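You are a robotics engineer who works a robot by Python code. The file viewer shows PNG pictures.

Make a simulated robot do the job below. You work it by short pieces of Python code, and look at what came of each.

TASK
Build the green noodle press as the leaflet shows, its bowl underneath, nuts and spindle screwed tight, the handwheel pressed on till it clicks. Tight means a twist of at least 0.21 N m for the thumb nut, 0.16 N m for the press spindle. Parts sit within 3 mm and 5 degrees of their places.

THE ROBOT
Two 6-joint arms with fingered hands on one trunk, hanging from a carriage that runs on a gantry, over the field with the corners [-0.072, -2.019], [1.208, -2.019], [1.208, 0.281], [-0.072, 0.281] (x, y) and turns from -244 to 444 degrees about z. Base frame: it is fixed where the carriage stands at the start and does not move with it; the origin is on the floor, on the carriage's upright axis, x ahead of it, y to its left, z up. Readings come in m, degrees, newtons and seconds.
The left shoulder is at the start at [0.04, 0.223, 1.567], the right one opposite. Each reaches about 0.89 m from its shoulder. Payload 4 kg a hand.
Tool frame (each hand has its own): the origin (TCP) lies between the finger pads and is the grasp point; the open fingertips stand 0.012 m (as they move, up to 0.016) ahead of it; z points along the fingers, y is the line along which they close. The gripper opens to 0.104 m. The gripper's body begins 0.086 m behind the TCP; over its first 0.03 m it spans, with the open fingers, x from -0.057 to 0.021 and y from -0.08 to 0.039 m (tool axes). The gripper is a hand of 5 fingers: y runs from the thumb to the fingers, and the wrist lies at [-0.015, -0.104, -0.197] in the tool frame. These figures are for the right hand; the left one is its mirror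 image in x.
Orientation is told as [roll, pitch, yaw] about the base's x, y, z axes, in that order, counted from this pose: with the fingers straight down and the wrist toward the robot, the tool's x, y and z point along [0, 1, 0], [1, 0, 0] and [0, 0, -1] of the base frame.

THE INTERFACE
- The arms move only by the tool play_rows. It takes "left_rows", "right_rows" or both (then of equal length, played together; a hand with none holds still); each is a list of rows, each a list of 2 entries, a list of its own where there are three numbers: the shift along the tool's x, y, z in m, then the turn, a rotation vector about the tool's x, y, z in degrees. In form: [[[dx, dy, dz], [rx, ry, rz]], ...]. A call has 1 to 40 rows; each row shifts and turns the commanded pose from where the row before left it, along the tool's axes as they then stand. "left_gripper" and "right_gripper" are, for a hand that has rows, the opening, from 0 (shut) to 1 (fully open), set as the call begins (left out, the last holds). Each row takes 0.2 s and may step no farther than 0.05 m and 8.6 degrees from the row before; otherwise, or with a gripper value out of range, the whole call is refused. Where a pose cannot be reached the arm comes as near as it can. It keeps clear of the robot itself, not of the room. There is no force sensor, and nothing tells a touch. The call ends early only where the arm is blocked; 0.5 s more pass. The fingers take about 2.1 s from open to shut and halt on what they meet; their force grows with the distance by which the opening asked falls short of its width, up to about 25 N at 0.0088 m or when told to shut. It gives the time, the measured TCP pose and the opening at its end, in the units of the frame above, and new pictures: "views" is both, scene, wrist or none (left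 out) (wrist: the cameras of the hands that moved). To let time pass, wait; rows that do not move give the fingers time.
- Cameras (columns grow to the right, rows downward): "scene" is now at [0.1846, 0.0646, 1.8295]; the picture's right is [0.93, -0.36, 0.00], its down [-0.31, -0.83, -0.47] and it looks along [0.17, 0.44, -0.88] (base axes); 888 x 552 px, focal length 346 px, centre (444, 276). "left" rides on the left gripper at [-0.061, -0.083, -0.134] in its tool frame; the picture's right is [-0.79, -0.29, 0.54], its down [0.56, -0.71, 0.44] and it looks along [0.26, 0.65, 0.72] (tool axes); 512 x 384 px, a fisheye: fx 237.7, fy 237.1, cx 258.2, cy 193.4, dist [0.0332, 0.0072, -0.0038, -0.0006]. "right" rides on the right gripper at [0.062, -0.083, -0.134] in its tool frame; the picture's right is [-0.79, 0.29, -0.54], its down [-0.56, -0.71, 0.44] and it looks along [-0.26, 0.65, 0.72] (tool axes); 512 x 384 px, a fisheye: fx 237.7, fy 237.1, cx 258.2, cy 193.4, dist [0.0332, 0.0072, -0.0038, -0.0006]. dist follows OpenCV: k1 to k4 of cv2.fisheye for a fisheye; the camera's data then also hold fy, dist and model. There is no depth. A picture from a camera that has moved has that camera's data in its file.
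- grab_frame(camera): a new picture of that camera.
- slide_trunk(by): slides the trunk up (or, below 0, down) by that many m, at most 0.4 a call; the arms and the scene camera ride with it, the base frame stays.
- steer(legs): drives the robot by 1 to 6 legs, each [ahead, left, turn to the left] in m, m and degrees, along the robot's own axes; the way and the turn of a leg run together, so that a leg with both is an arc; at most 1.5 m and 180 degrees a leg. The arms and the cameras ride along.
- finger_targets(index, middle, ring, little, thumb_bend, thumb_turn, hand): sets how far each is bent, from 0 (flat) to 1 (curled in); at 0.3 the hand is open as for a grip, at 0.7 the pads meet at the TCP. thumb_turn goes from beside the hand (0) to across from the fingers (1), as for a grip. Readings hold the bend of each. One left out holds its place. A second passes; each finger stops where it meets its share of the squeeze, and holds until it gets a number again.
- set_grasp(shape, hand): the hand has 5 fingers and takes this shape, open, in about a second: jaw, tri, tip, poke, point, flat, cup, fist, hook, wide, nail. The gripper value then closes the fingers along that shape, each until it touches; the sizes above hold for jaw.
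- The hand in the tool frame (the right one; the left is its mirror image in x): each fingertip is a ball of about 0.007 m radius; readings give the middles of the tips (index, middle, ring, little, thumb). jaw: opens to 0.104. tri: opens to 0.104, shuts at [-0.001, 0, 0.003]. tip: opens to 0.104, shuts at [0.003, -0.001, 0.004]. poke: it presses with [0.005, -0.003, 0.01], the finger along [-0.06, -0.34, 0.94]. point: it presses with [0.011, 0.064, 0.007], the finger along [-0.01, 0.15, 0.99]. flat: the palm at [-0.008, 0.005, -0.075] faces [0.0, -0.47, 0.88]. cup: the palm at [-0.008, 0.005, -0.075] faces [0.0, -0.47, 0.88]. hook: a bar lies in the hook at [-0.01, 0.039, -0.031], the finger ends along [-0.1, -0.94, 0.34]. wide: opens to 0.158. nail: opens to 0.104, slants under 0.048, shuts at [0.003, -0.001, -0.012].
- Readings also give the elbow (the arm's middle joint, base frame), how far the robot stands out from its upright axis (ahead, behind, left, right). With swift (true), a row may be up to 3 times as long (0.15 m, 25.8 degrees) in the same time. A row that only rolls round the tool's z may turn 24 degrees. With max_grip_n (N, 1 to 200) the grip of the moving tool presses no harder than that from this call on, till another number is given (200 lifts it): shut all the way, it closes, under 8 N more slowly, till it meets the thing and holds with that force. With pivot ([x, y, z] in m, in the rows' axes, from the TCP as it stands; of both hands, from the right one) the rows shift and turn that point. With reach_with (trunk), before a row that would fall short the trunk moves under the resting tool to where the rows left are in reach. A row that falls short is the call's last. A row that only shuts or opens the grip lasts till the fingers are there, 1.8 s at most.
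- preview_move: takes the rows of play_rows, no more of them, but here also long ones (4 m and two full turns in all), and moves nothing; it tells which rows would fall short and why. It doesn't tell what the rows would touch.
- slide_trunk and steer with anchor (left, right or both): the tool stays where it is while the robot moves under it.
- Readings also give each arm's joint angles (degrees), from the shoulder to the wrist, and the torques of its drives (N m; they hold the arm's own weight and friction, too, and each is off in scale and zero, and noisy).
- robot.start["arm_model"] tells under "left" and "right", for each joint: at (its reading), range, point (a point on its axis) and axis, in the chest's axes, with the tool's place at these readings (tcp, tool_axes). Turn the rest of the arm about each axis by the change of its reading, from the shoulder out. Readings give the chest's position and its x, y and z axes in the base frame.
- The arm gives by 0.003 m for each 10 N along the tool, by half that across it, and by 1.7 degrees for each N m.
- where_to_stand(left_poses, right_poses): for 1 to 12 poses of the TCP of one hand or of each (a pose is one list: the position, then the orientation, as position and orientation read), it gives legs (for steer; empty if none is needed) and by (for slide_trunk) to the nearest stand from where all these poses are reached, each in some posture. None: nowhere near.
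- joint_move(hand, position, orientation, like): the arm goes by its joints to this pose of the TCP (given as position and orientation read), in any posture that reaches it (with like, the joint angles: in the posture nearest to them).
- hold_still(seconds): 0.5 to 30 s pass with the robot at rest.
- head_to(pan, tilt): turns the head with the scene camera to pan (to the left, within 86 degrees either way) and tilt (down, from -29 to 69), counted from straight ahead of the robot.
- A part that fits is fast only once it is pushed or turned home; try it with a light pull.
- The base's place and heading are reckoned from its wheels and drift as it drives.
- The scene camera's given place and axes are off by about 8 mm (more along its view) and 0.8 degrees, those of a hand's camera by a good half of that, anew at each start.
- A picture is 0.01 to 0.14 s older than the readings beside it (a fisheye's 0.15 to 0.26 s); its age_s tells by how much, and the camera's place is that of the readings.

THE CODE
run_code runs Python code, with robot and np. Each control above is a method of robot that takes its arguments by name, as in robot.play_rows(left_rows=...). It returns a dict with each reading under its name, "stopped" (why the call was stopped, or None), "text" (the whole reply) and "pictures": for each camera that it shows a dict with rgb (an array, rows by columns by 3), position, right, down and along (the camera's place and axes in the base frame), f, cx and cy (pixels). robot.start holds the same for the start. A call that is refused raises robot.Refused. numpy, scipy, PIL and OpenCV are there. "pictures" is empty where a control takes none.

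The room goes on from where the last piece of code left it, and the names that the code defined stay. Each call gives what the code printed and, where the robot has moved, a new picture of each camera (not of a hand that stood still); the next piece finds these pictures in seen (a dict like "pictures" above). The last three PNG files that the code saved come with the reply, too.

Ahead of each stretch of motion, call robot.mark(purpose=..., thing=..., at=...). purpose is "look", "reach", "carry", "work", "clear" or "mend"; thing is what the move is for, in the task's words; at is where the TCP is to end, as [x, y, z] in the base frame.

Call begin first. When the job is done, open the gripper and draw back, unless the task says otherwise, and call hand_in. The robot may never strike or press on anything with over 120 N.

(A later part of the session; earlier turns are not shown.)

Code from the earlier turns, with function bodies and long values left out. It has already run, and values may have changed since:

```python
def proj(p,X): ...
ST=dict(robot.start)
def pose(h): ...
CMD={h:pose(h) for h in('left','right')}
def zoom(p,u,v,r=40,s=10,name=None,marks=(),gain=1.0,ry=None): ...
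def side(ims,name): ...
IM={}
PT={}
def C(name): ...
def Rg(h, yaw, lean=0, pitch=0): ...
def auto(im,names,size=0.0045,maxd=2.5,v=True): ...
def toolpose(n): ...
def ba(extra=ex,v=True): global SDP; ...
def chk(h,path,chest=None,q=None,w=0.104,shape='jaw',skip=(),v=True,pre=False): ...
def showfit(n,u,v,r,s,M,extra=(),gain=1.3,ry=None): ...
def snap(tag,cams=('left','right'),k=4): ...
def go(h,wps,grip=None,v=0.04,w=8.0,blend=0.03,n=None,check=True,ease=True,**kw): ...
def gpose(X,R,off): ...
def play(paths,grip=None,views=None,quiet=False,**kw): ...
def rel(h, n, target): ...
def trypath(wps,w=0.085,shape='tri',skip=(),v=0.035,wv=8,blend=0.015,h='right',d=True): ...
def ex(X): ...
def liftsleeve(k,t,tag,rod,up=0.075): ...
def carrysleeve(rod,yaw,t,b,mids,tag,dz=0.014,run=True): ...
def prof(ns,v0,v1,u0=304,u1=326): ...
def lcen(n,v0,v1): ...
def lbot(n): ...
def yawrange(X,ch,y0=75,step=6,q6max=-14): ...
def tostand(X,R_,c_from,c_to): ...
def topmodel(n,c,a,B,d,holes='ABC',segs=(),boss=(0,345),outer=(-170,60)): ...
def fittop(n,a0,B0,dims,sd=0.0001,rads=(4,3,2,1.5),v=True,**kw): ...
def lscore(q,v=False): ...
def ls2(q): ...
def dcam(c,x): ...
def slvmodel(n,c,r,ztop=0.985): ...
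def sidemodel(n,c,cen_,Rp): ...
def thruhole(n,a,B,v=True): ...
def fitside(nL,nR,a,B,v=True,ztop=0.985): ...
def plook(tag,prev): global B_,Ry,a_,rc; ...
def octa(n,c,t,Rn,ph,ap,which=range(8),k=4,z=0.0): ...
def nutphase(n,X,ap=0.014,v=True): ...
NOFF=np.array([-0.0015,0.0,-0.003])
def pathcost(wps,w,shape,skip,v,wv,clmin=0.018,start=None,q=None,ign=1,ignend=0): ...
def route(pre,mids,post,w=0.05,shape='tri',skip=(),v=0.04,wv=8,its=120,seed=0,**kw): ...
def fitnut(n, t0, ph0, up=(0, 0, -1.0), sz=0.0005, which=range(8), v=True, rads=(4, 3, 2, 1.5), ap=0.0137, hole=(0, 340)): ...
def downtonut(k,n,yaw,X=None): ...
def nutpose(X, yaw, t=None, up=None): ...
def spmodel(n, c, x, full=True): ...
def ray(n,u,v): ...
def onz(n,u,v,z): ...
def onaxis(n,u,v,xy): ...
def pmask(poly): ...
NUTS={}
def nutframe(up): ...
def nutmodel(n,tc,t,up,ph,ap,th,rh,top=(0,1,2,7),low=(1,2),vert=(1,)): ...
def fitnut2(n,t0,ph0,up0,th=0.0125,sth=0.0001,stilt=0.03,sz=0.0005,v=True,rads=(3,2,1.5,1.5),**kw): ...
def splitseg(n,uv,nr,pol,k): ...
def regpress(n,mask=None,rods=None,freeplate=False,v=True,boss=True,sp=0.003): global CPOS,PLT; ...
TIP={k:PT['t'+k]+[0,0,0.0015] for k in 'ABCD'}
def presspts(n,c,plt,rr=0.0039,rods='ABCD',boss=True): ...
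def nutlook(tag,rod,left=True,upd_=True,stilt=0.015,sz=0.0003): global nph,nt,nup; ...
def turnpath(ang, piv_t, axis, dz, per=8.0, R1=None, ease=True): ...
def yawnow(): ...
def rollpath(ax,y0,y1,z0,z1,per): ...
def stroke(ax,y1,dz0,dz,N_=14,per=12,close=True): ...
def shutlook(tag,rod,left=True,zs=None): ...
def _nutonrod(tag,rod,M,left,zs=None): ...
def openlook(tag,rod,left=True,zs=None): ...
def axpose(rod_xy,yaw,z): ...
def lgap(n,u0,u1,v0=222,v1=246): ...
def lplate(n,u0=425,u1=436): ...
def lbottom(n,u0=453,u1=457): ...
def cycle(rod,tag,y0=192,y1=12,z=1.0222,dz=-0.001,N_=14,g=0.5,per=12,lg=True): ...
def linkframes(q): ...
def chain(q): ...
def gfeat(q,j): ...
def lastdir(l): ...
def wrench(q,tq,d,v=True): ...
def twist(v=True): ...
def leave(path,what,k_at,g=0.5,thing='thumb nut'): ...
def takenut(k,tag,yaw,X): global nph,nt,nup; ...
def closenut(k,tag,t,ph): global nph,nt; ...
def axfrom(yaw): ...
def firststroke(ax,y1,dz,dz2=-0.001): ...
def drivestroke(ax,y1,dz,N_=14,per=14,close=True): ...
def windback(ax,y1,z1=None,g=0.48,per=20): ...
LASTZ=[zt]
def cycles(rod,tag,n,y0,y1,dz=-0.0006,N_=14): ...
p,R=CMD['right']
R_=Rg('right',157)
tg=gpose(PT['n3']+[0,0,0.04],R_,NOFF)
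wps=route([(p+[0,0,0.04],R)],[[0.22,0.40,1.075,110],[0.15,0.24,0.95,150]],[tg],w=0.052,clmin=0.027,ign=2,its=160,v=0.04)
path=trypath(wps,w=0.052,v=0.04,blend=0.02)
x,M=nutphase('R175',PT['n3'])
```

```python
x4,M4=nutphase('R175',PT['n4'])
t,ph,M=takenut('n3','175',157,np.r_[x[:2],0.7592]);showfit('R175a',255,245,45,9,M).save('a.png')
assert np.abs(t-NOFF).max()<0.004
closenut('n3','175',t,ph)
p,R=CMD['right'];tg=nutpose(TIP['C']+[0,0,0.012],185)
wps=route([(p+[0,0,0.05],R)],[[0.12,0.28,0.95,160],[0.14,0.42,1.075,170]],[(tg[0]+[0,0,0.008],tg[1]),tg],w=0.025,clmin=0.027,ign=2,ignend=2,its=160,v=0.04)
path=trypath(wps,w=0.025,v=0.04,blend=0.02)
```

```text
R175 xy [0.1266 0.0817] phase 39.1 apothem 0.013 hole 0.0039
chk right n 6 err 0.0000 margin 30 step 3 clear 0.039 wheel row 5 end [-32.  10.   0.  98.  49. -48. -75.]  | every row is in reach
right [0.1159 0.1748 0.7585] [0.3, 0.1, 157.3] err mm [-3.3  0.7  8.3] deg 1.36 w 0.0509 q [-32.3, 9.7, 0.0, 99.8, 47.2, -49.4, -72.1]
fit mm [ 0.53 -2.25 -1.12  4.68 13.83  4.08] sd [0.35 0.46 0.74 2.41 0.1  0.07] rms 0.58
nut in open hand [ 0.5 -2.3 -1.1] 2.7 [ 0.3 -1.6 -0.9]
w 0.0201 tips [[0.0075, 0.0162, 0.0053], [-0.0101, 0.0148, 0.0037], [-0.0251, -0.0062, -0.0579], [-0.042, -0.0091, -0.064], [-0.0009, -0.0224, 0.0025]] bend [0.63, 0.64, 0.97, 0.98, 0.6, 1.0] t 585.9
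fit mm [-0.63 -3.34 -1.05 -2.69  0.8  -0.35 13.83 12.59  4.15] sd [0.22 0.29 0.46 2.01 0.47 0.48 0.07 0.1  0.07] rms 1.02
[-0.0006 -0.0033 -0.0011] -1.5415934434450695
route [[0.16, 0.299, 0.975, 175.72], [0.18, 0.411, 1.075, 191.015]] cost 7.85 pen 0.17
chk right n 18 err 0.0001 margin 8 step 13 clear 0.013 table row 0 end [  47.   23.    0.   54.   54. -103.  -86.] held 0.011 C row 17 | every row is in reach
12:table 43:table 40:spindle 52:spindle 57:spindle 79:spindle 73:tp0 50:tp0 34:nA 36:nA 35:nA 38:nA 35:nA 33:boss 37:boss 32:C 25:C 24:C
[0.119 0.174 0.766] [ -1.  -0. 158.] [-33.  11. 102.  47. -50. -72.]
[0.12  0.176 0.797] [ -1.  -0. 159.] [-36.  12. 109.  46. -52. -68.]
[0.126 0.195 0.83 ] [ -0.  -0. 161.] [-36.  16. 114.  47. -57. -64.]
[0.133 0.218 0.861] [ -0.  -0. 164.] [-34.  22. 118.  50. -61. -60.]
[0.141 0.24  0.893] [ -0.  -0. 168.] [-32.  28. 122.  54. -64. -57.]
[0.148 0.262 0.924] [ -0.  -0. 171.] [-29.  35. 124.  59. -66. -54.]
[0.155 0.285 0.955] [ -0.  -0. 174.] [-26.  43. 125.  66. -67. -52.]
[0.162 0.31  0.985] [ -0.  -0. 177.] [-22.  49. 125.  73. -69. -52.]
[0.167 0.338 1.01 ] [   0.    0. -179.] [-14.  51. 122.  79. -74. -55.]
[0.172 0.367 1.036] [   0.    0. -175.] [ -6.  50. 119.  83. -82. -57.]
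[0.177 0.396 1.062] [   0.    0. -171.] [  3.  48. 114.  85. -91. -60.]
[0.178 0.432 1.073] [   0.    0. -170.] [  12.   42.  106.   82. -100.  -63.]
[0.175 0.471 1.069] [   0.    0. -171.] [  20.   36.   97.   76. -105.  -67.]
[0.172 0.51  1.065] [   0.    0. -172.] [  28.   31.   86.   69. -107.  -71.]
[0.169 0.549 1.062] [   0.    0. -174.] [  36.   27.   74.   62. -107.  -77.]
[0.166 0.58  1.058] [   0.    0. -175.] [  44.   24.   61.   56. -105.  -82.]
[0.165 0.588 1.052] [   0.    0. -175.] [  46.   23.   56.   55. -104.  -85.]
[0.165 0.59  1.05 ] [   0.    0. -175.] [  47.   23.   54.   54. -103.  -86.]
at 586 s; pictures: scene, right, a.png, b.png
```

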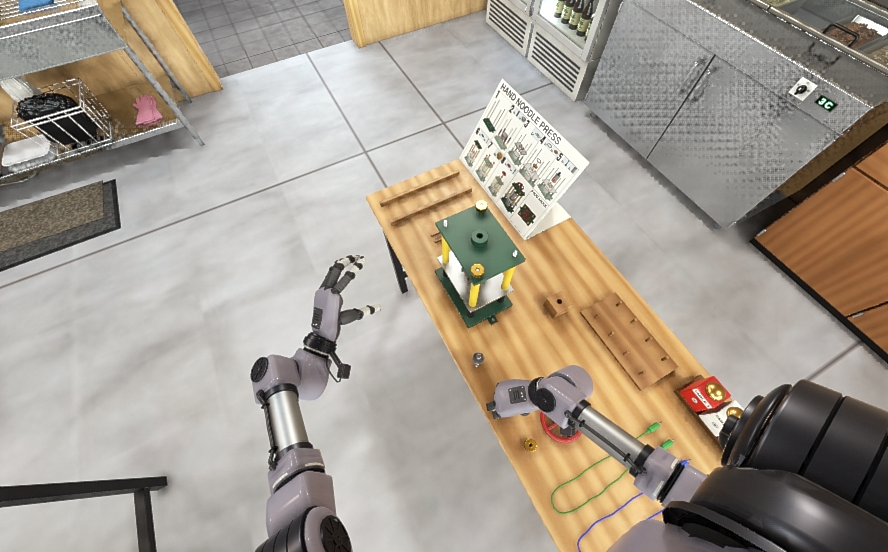

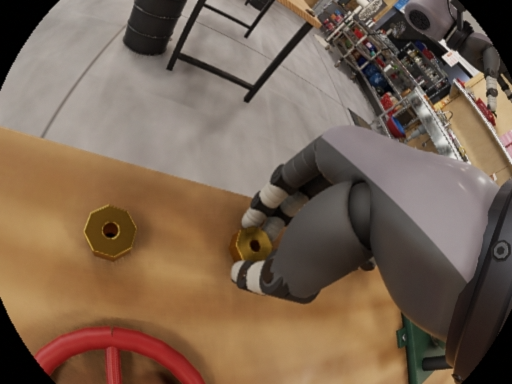

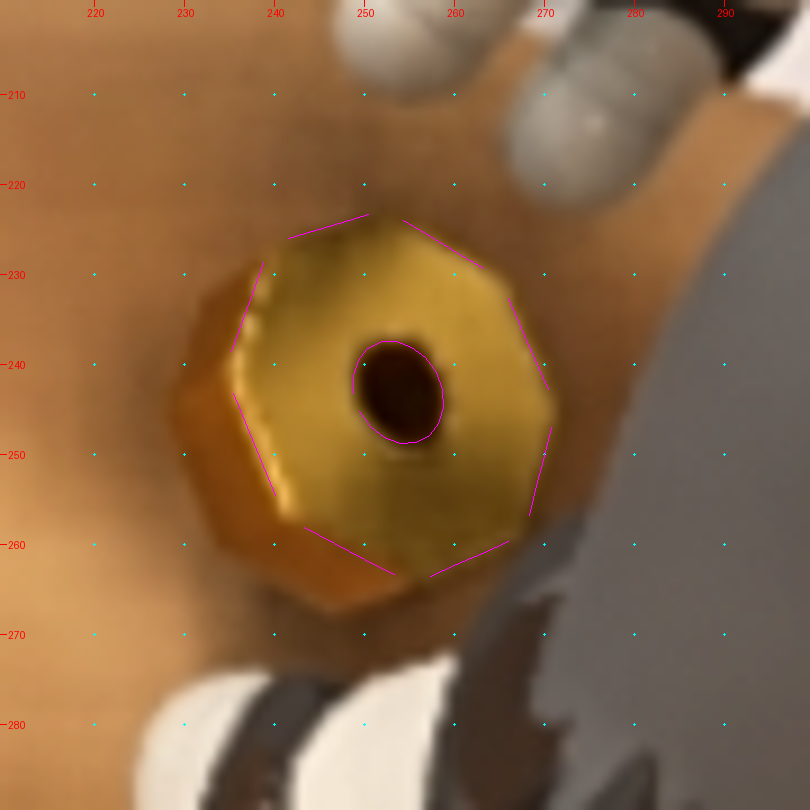

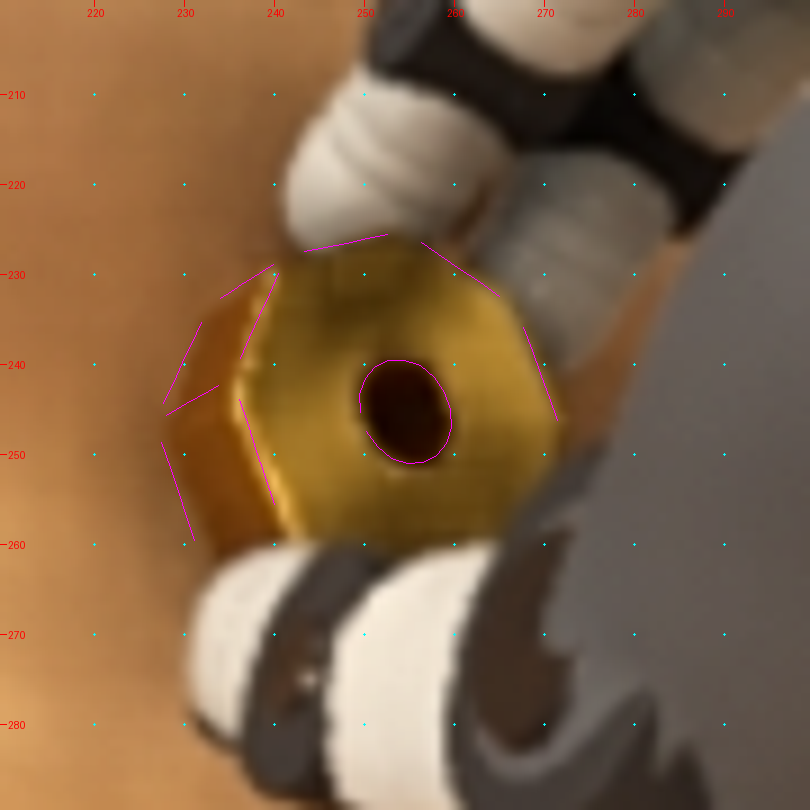

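```python
c=chk('right',path,w=0.025,shape='tri',v=False,pre=True,skip=('table',));assert c['ok'] and c['step']<20
robot.mark(purpose='carry',thing='thumb nut',at=[0.168,0.591,1.027])
play({'right':path})
e=nutlook('176','C',stilt=0.02)
M=regpress('R176');showfit('R176',200,250,130,3.4,M).save('b.png')
```

```text
right [0.1695 0.5918 1.055 ] [0.8, 0.2, -175.9] err mm [4.2 1.7 5.2] deg 1.05 w 0.018 q [47.3, 23.5, 0.0, 53.7, 53.9, -103.2, -84.7]
nut in tool [-0.9 -2.6 -0.8] ph 6.0 bottom-tip [ 3.   1.2 17.4] tilt [0.  1.2] tool [0.1691 0.5915 1.0554] tq [19.25, 5.79, -0.27, 6.72, -0.14, 0.21, 0.37]
fit mm [ 0.09 -0.25 -0.01  0.35 -0.11  0.34  0.03 -0.04 -0.59 -0.3   4.06] sd [0.24 0.27 0.19 0.13 0.12 0.1  0.1  0.09 0.09 0.1  0.09] rms 0.77
at 590 s; pictures: scene, right, a.png, b.png
```

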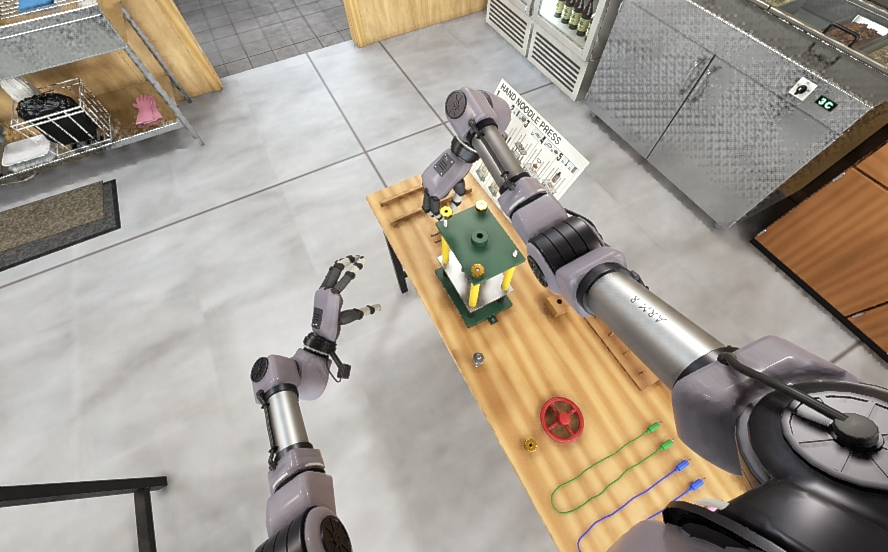

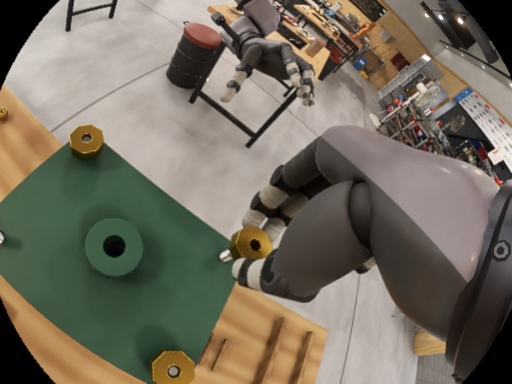

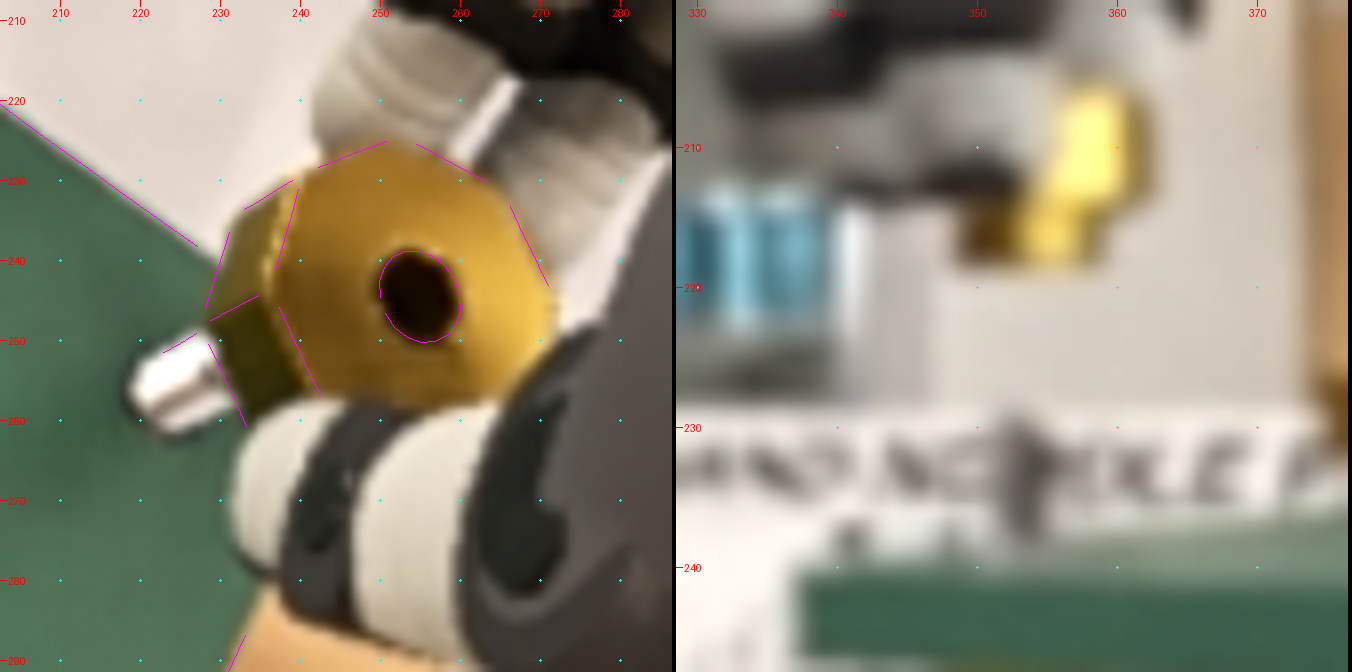

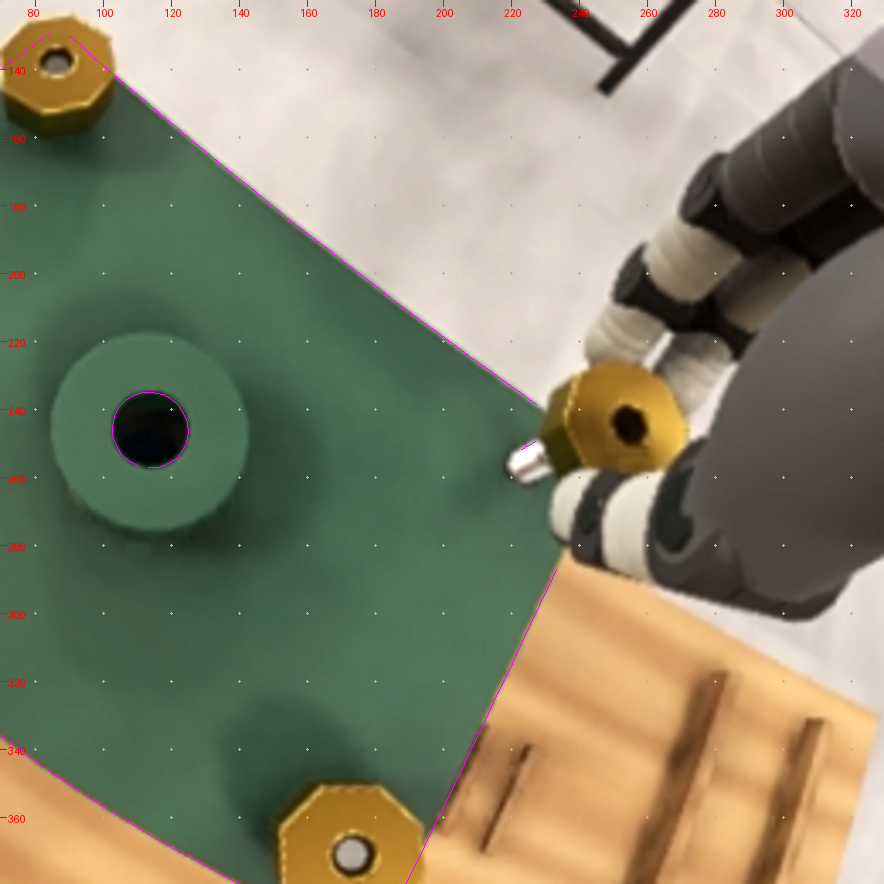

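```python
tg=rel('right','R176',nutpose(TIP['C']+[0,0,0.004],185))
go('right',[(tg[0]+[0,0,0.005],tg[1]),tg],v=0.005,blend=0.003,n=3)
e=nutlook('177','C')
```

```text
right [0.1672 0.5908 1.0381] [-0.2, -0.1, -175.1] err mm [4.9 2.4 1.7] deg 1.31 w 0.018 q [46.3, 23.1, 0.0, 52.8, 53.8, -101.4, -87.1]
nut in tool [-0.8 -2.6 -0.7] ph 7.1 bottom-tip [0.4 1.4 3.2] tilt [ 1.7 -2. ] tool [0.1669 0.5907 1.0413] tq [20.49, 6.33, -0.23, 6.69, -0.11, 0.16, 0.29]
at 591 s; pictures: scene, right, a.png
```

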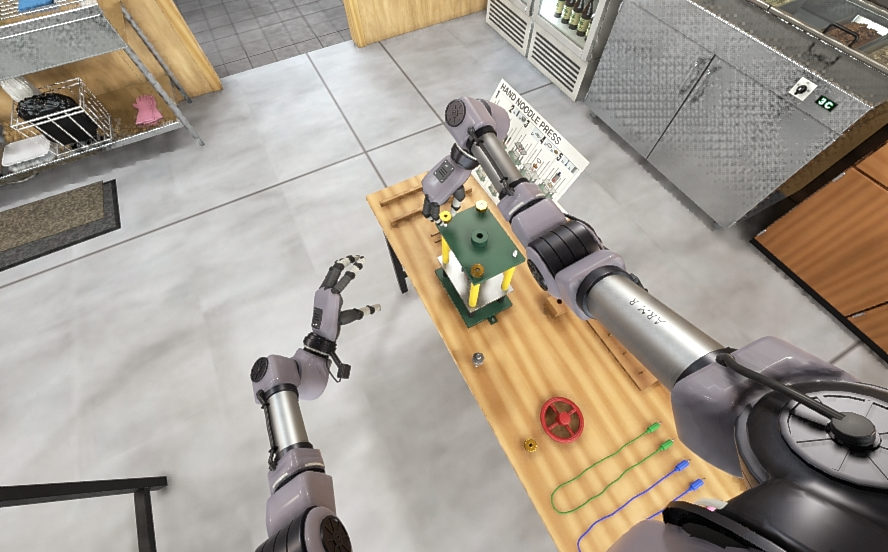

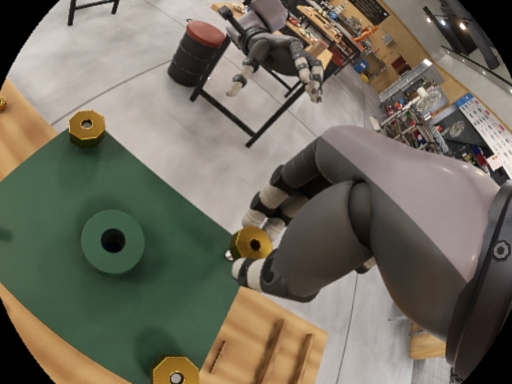

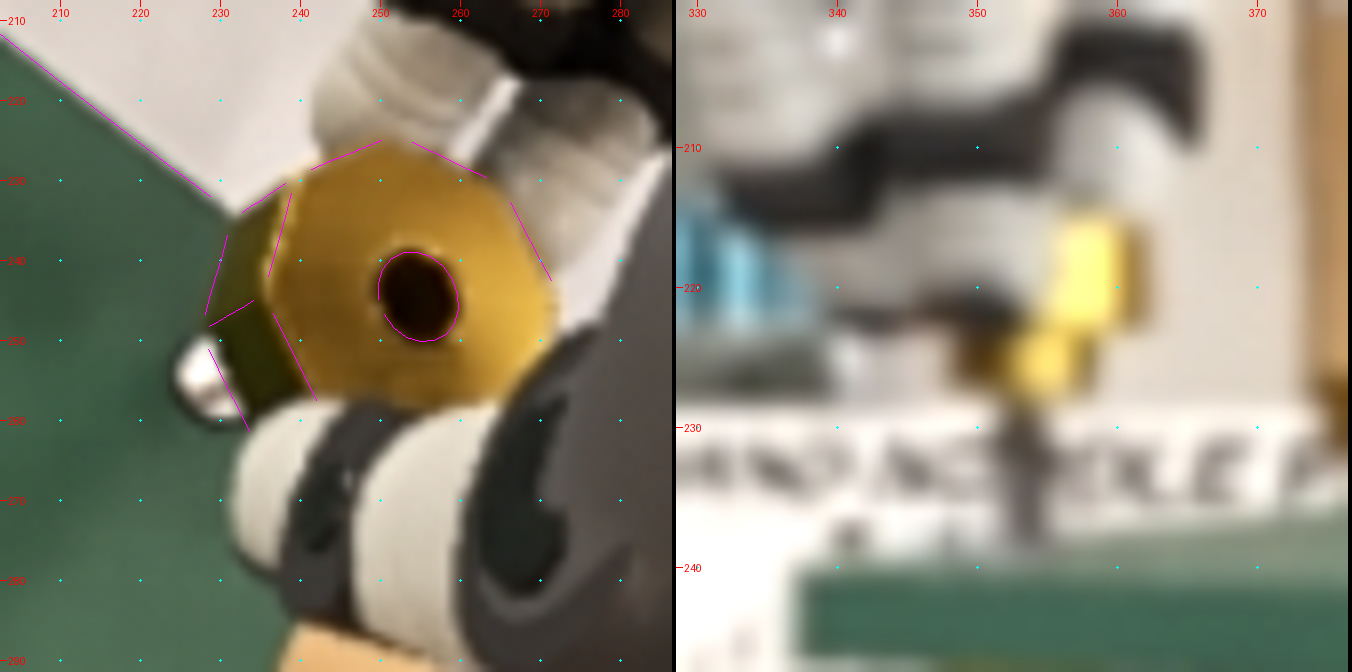

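```python
p,R=CMD['right']
play({'right':[(p+np.array(d)*1e-3,R) for d in[(-0.4,-0.7,0),(-0.5,-0.8,-1.5),(-0.5,-0.8,-4.0),(-0.5,-0.8,-6.5)]]});twist()
e=nutlook('178','C')
```

```text
right [0.1665 0.5898 1.0325] [-0.3, -0.1, -175.1] err mm [4.7 2.2 2.6] deg 1.25 w 0.0179 q [46.2, 22.9, 0.0, 51.8, 53.5, -100.6, -87.9]
hand exerts F [-0.4  0.8  0. ] M [ 0.06  0.01 -0.04] sd Mz 0.09
nut in tool [-0.7 -2.5 -0.6] ph 7.4 bottom-tip [-0.5  1.  -3.8] tilt [ 1.7 -2.9] tool [0.1661 0.5902 1.0344] tq [18.94, 5.23, -0.23, 6.9, -0.03, 0.11, 0.33]
at 592 s; pictures: scene, right, a.png
```

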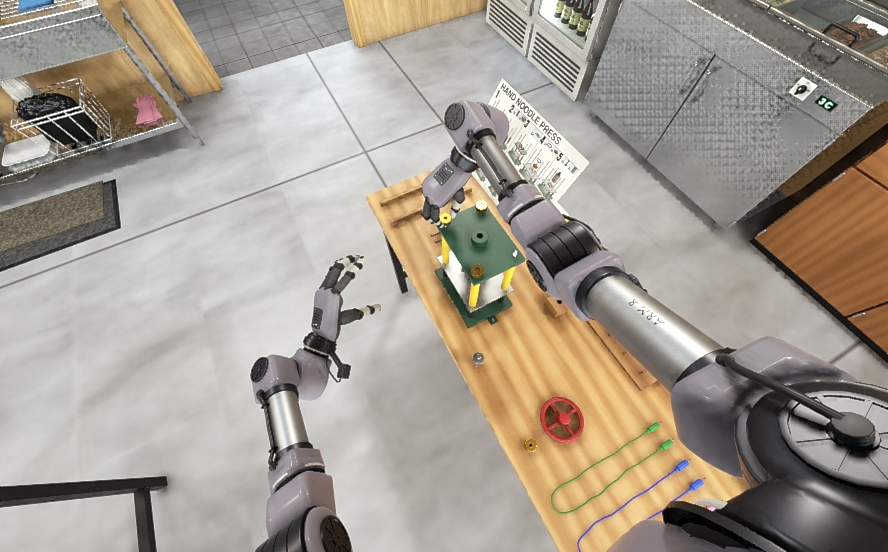

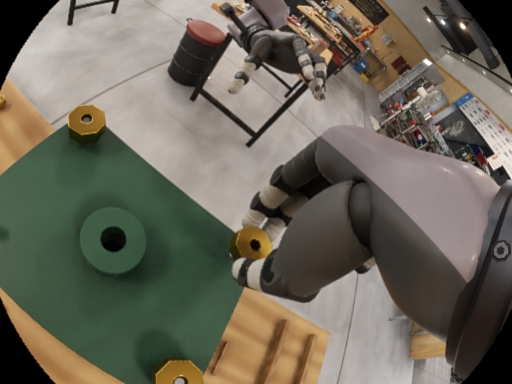

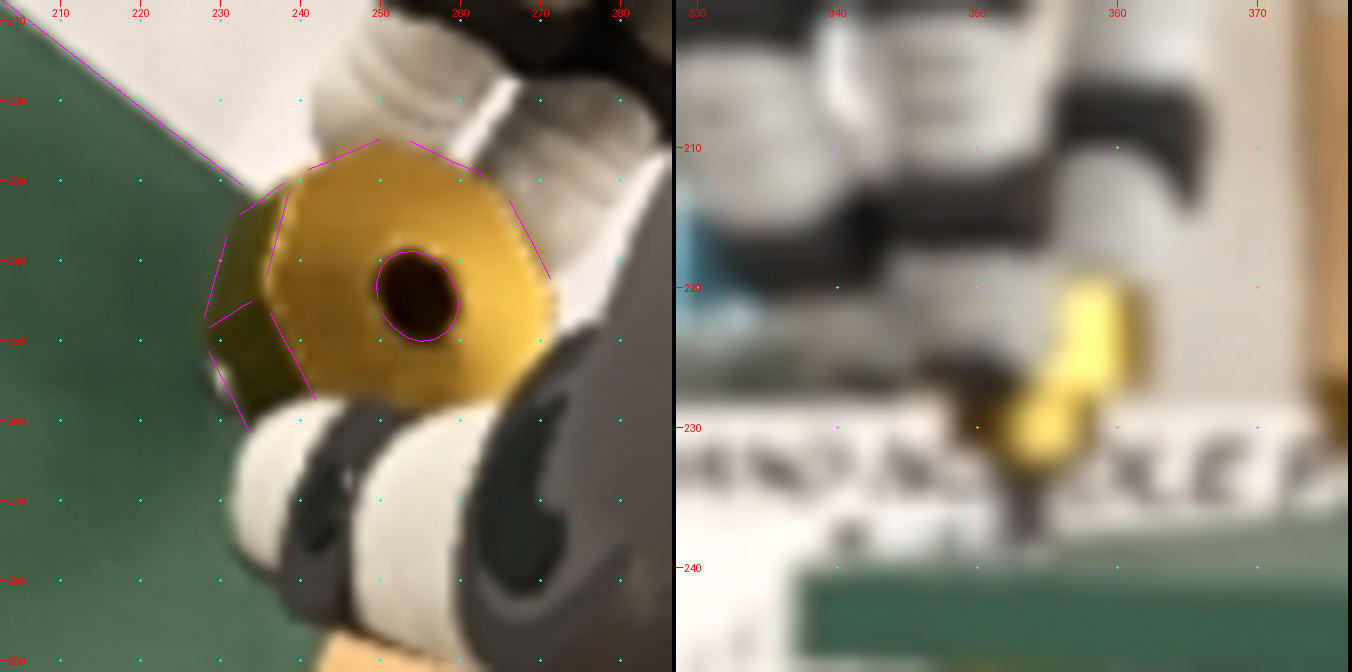

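```python
NUTS['C']=1
CORR={'y':[5,95,185],'x':[-0.0003,-0.0006,-0.001],'v':[-0.0012,-0.0002,0.001]}
AX=axfrom(185);print((AX-TIP['C'])*1e3)
robot.mark(purpose='work',thing='thumb nut',at=[0.168,0.591,1.02])
firststroke(AX,95,-0.0072,-0.0005)
zt,t,ph=shutlook('179','C')
```

```text
[-2.7616 -1.6562  3.1061]
right [0.1684 0.5936 1.0287] [0.2, 0.6, 93.9] err mm [5.6 3.1 6.5] deg 1.27 w 0.0182 q [20.9, 14.9, 0.0, 89.0, 8.8, -74.0, 9.9]
hand exerts F [0.1 0.6 3.5] M [ 0.05 -0.01  0.02] sd Mz 0.09
nut top z 1.0310 gap 8.5 off [ 0.4 -0.2] in tool [ 0.2 -4.5 -4. ] ph 7.5 world ph 11.8 tool [0.1688 0.5952 1.027 ] yaw 94.3 tq [13.39, 5.02, 0.39, 5.94, -0.81, 0.54, 0.34]
at 595 s; pictures: scene, right, a.png
```

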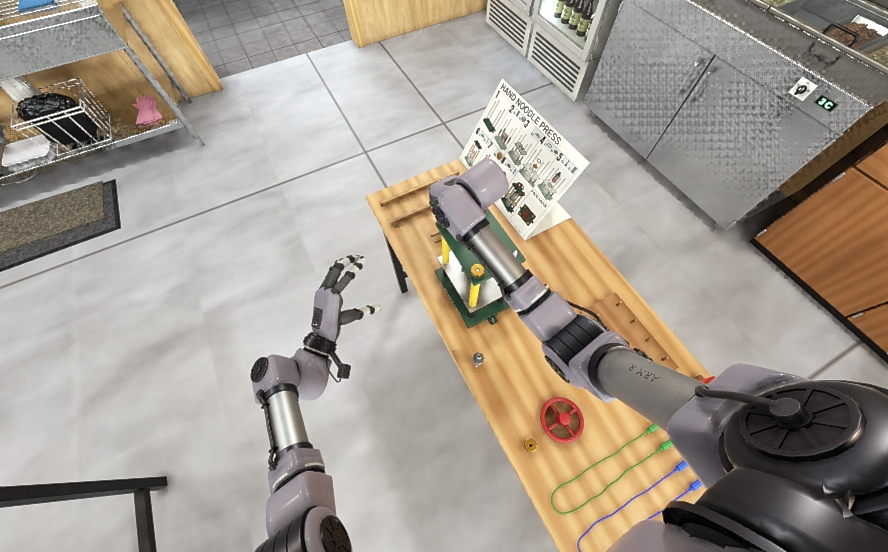

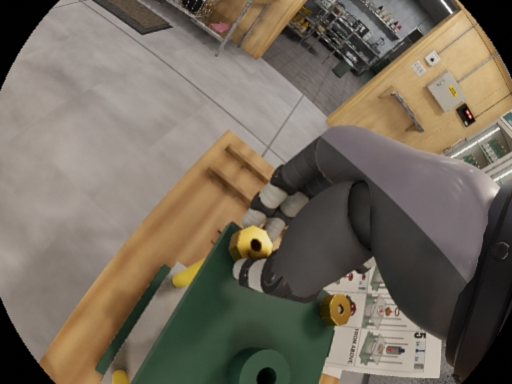

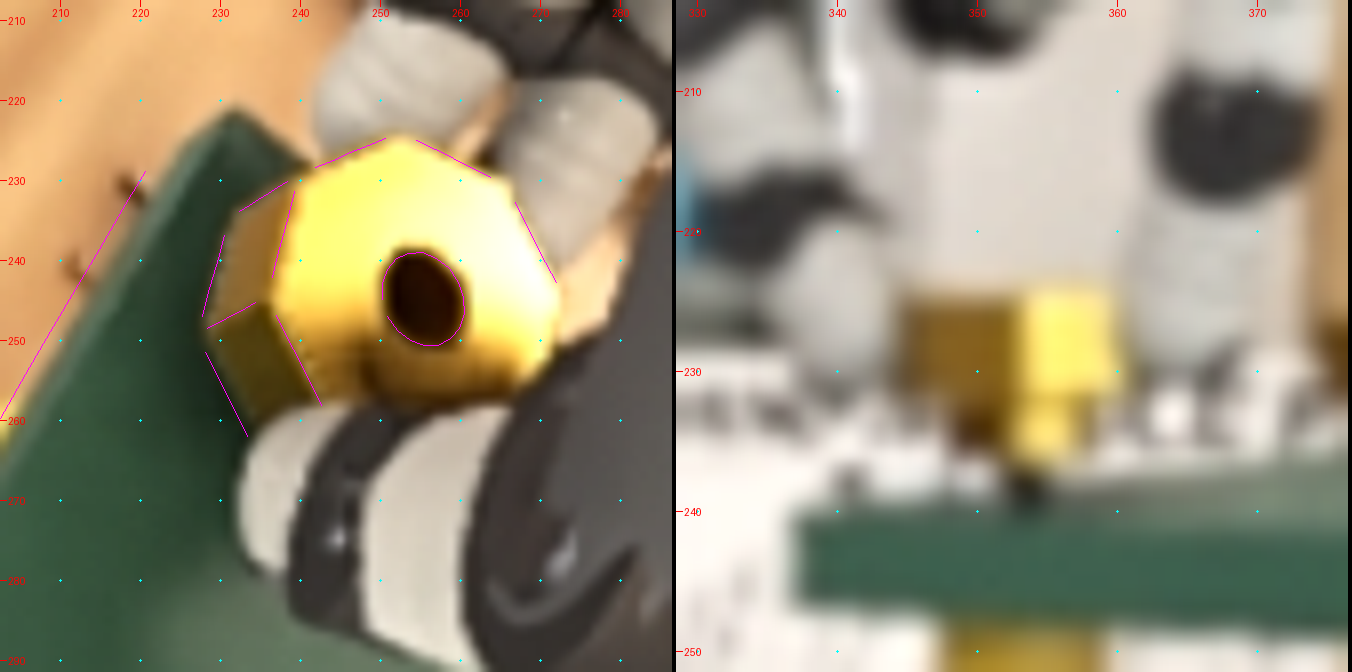

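```python
ROT=[0]
def cyc(rod,tag,n,y0,y1,N_=14,depth=0.0036):
    # LASTZ: nut top; ZERR: real minus commanded height of the open hand at the start heading
    for i in range(n):
        windback(AX,y0,LASTZ[0]-depth-ZERR[0]);z,t,ph=openlook('%s_%d'%(tag,i),rod,zs=[LASTZ[0]],left=False)
        zt_=toolpose('R%s_%d'%(tag,i))[0][2];zp=pose('right')[0][2]
        ZERR[0]=0.5*(zt_+zp+0.0008)-CMD['right'][0][2];LASTZ[0]=0.5*(z+LASTZ[0])
        print('   zerr %.1f'%(ZERR[0]*1e3),'turned so far',ROT[0])
        if t[2]>-0.0012 or np.abs(t[:2]-[-0.0025,-0.0015]).max()>0.003: print('check grip place');return
        m=drivestroke(AX,y1,-0.0006*(y0-y1)/180,N_);LASTZ[0]-=0.00062*(y0-y1)/180;ROT[0]+=y0-y1;print('   tips',ST['right_fingertips'][0],ST['right_fingertips'][1],ST['right_fingertips'][4])
        if m>0.25: print('seated');return
drivestroke(AX,5,-0.0004,close=False);ROT=[165];LASTZ=[1.0281];ZERR=[0.0036]
cyc('C','180',2,185,5)
snap('180');side([zoom(IM['L180'],*(proj(C('L138'),TIP['C'])+[0,0]),24,14,gain=1.5),zoom(IM['R180'],250,250,48,7)],'b.png')
```

```text
stroke to 5 err [4.6 0.2 3. ] w 0.0181 F [6. 0. 6.] twist -0.06 t 596.6
nut top z 1.0285 gap 6.0 off [ 0.  -0.3] in tool [-2.1  0.4 -5. ] ph -23.0 world ph 26.0 tool [0.169  0.5886 1.0235] yaw -176.0 tq [18.98, 6.95, -0.12, 7.07, -0.1, -0.06, 0.42]
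   zerr 3.4 turned so far 165
  stroke to 5 err [3.  1.2 3. ] w 0.0192 F [ 2.  1. -0.] twist 0.04 t 605.2
   tips [0.0067, 0.0153, 0.0045] [-0.0102, 0.0164, 0.0043] [-0.0007, -0.021, 0.0031]
nut top z 1.0280 gap 5.5 off [-0.1 -0.4] in tool [-2.3 -1.2 -4.4] ph 13.4 world ph 17.2 tool [0.1674 0.5881 1.0237] yaw -176.3 tq [19.45, 5.81, 0.3, 7.1, -0.15, 0.01, 0.43]
   zerr 3.4 turned so far 345
  stroke to 5 err [3.2 1.9 2.4] w 0.021 F [-3.  2. -2.] twist 0.08 t 613.4
   tips [0.0069, 0.0131, 0.0045] [-0.0096, 0.0158, 0.0038] [-0.0007, -0.0202, 0.003]
at 613 s; pictures: scene, right, a.png, b.png
```

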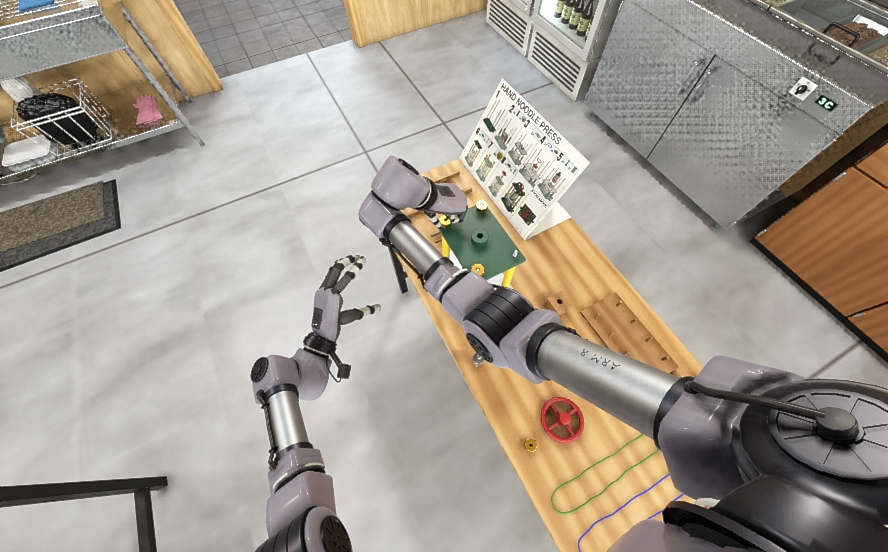

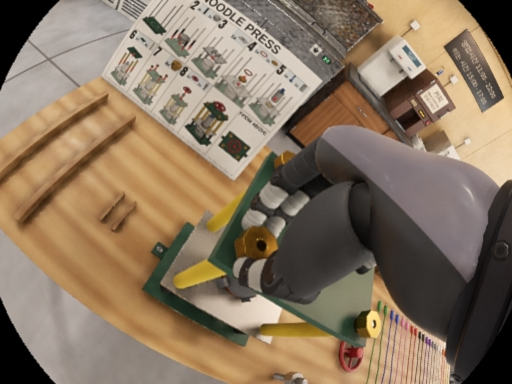

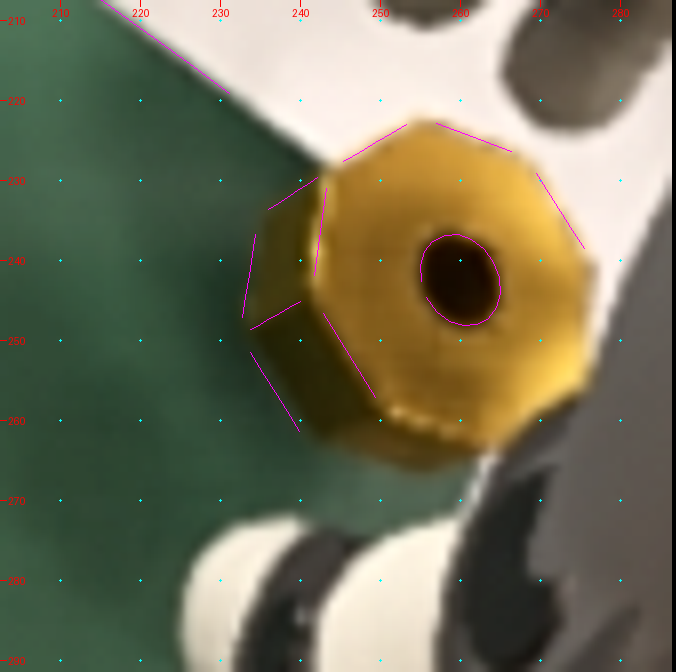

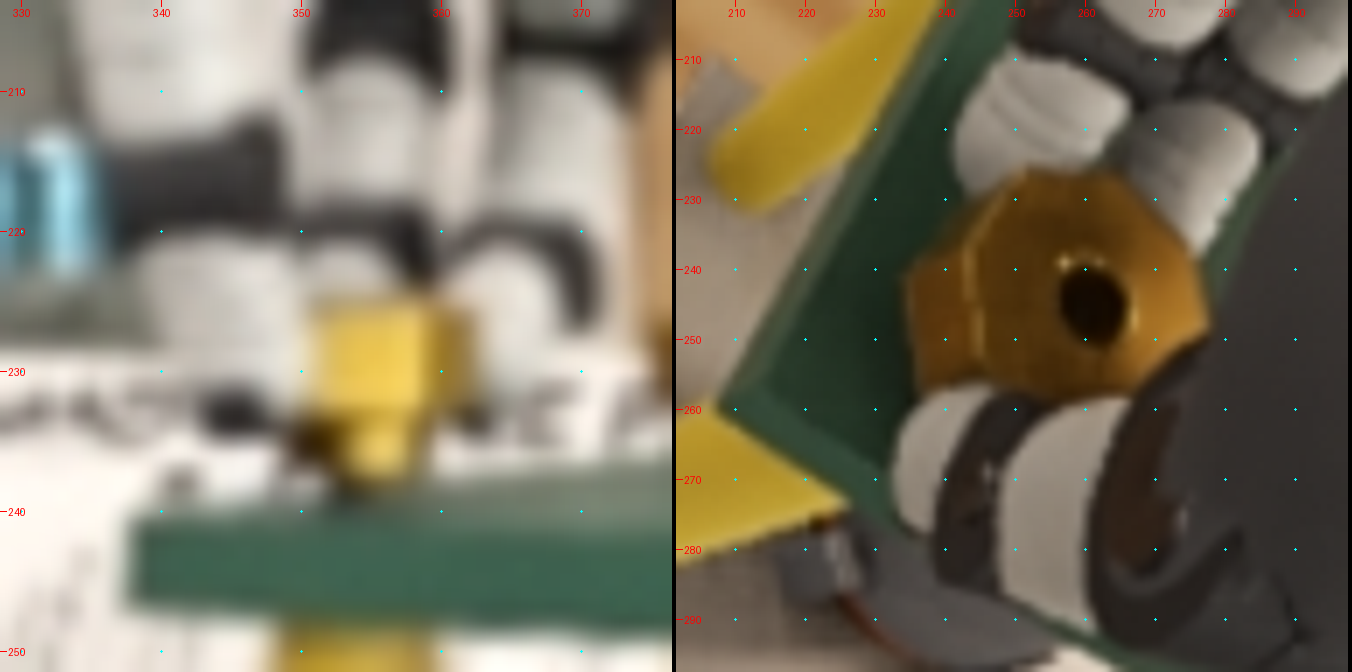

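```python
cyc('C','181',4,185,5)
snap('181');side([zoom(IM['L181'],*(proj(C('L138'),TIP['C'])+[0,0]),24,14,gain=1.5),zoom(IM['R181'],250,250,48,7)],'b.png')
```

```text
nut top z 1.0269 gap 4.4 off [ 0.1 -0.2] in tool [-3.3 -0.4 -4.6] ph -16.3 world ph 32.7 tool [0.1684 0.5873 1.0223] yaw -176.0 tq [19.11, 6.26, -0.25, 7.01, -0.14, 0.1, 0.43]
   zerr 2.0 turned so far 525
  stroke to 5 err [2.  2.9 3.2] w 0.0207 F [-3.  2. -2.] twist 0.08 t 621.9
   tips [0.0072, 0.0143, 0.0039] [-0.01, 0.0167, 0.0034] [-0.0008, -0.0197, 0.0032]
nut top z 1.0269 gap 4.4 off [-0.  -0.6] in tool [-2.   0.5 -3.3] ph -7.8 world ph 40.8 tool [0.1692 0.5884 1.0236] yaw -176.4 tq [18.83, 5.61, -0.39, 7.15, -0.08, 0.04, 0.37]
   zerr 3.1 turned so far 705
  stroke to 5 err [1.9 2.3 3.9] w 0.02 F [-3.  3. -4.] twist 0.03 t 630.6
   tips [0.0062, 0.0152, 0.0024] [-0.01, 0.0189, 0.0045] [-0.0022, -0.0194, 0.0037]
nut top z 1.0262 gap 3.7 off [ 0.2 -0.4] in tool [-3.  -1.2 -3.6] ph -5.5 world ph 43.3 tool [0.1678 0.5875 1.0226] yaw -176.1 tq [18.33, 6.75, 0.18, 6.94, -0.08, 0.22, 0.35]
   zerr 3.4 turned so far 885
  stroke to 5 err [3.2 3.6 4.1] w 0.018 F [-6.  4. -4.] twist -0.08 t 639.3
   tips [0.007, 0.0135, 0.0043] [-0.0101, 0.0163, 0.0041] [0.0007, -0.0197, 0.0032]
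nut top z 1.0260 gap 3.5 off [ 0.1 -0.5] in tool [-3.2 -0.4 -3.3] ph -8.1 world ph 40.5 tool [0.1684 0.5872 1.0227] yaw -176.4 tq [18.37, 6.81, -0.02, 6.97, 0.08, -0.08, 0.41]
   zerr 4.1 turned so far 1065
  stroke to 5 err [3.3 3.  4.7] w 0.017 F [-6.  0. -5.] twist -0.03 t 647.9
   tips [0.0073, 0.0131, 0.0041] [-0.0095, 0.0157, 0.0035] [-0.0005, -0.0197, 0.0033]
at 648 s; pictures: scene, right, a.png, b.png
```

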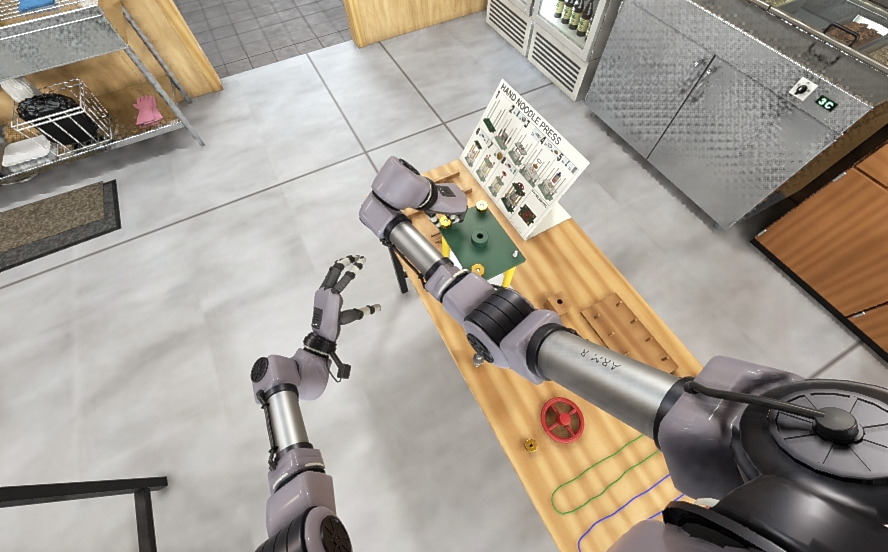

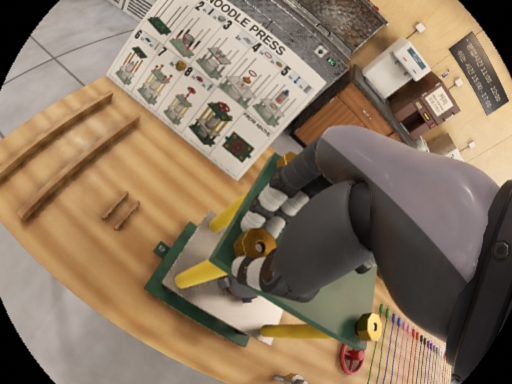

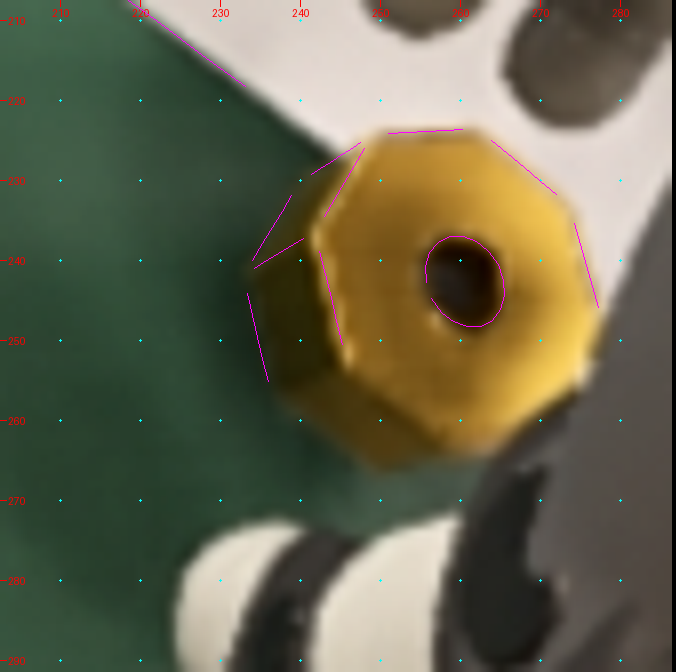

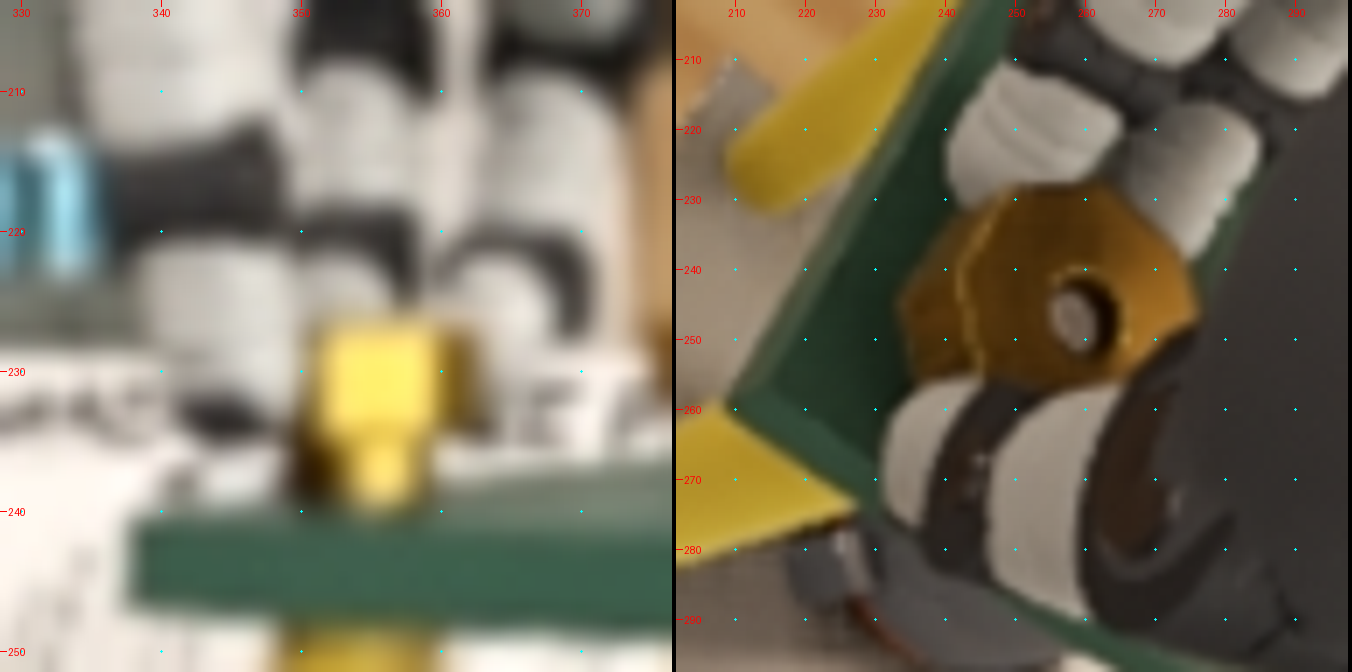

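```python
CORR['x'][0]=0.0002
cyc('C','182',1,185,5)
windback(AX,185,LASTZ[0]-0.004-ZERR[0]);z,t,ph=openlook('183','C',zs=[LASTZ[0]],left=True)
```

```text
nut top z 1.0252 gap 2.7 off [ 0.  -0.6] in tool [-2.1 -0.7 -2.9] ph -8.7 world ph 39.8 tool [0.168  0.5883 1.0224] yaw -176.5 tq [18.59, 5.77, -0.83, 7.37, -0.13, 0.11, 0.31]
   zerr 5.0 turned so far 1245
  stroke to 5 err [2.8 2.4 5.3] w 0.0189 F [-5.  3. -4.] twist -0.04 t 656.4
   tips [0.0068, 0.0143, 0.003] [-0.0105, 0.0156, 0.0035] [-0.0008, -0.0201, 0.0025]
nut top z 1.0247 gap 2.2 off [ 0.  -0.7] in tool [-3.  -1.1 -2.9] ph -8.8 world ph 39.8 tool [0.1677 0.5872 1.0218] yaw -176.5 tq [19.44, 6.07, -0.1, 6.29, -0.08, -0.01, 0.38]
at 660 s; pictures: scene, right, a.png
```

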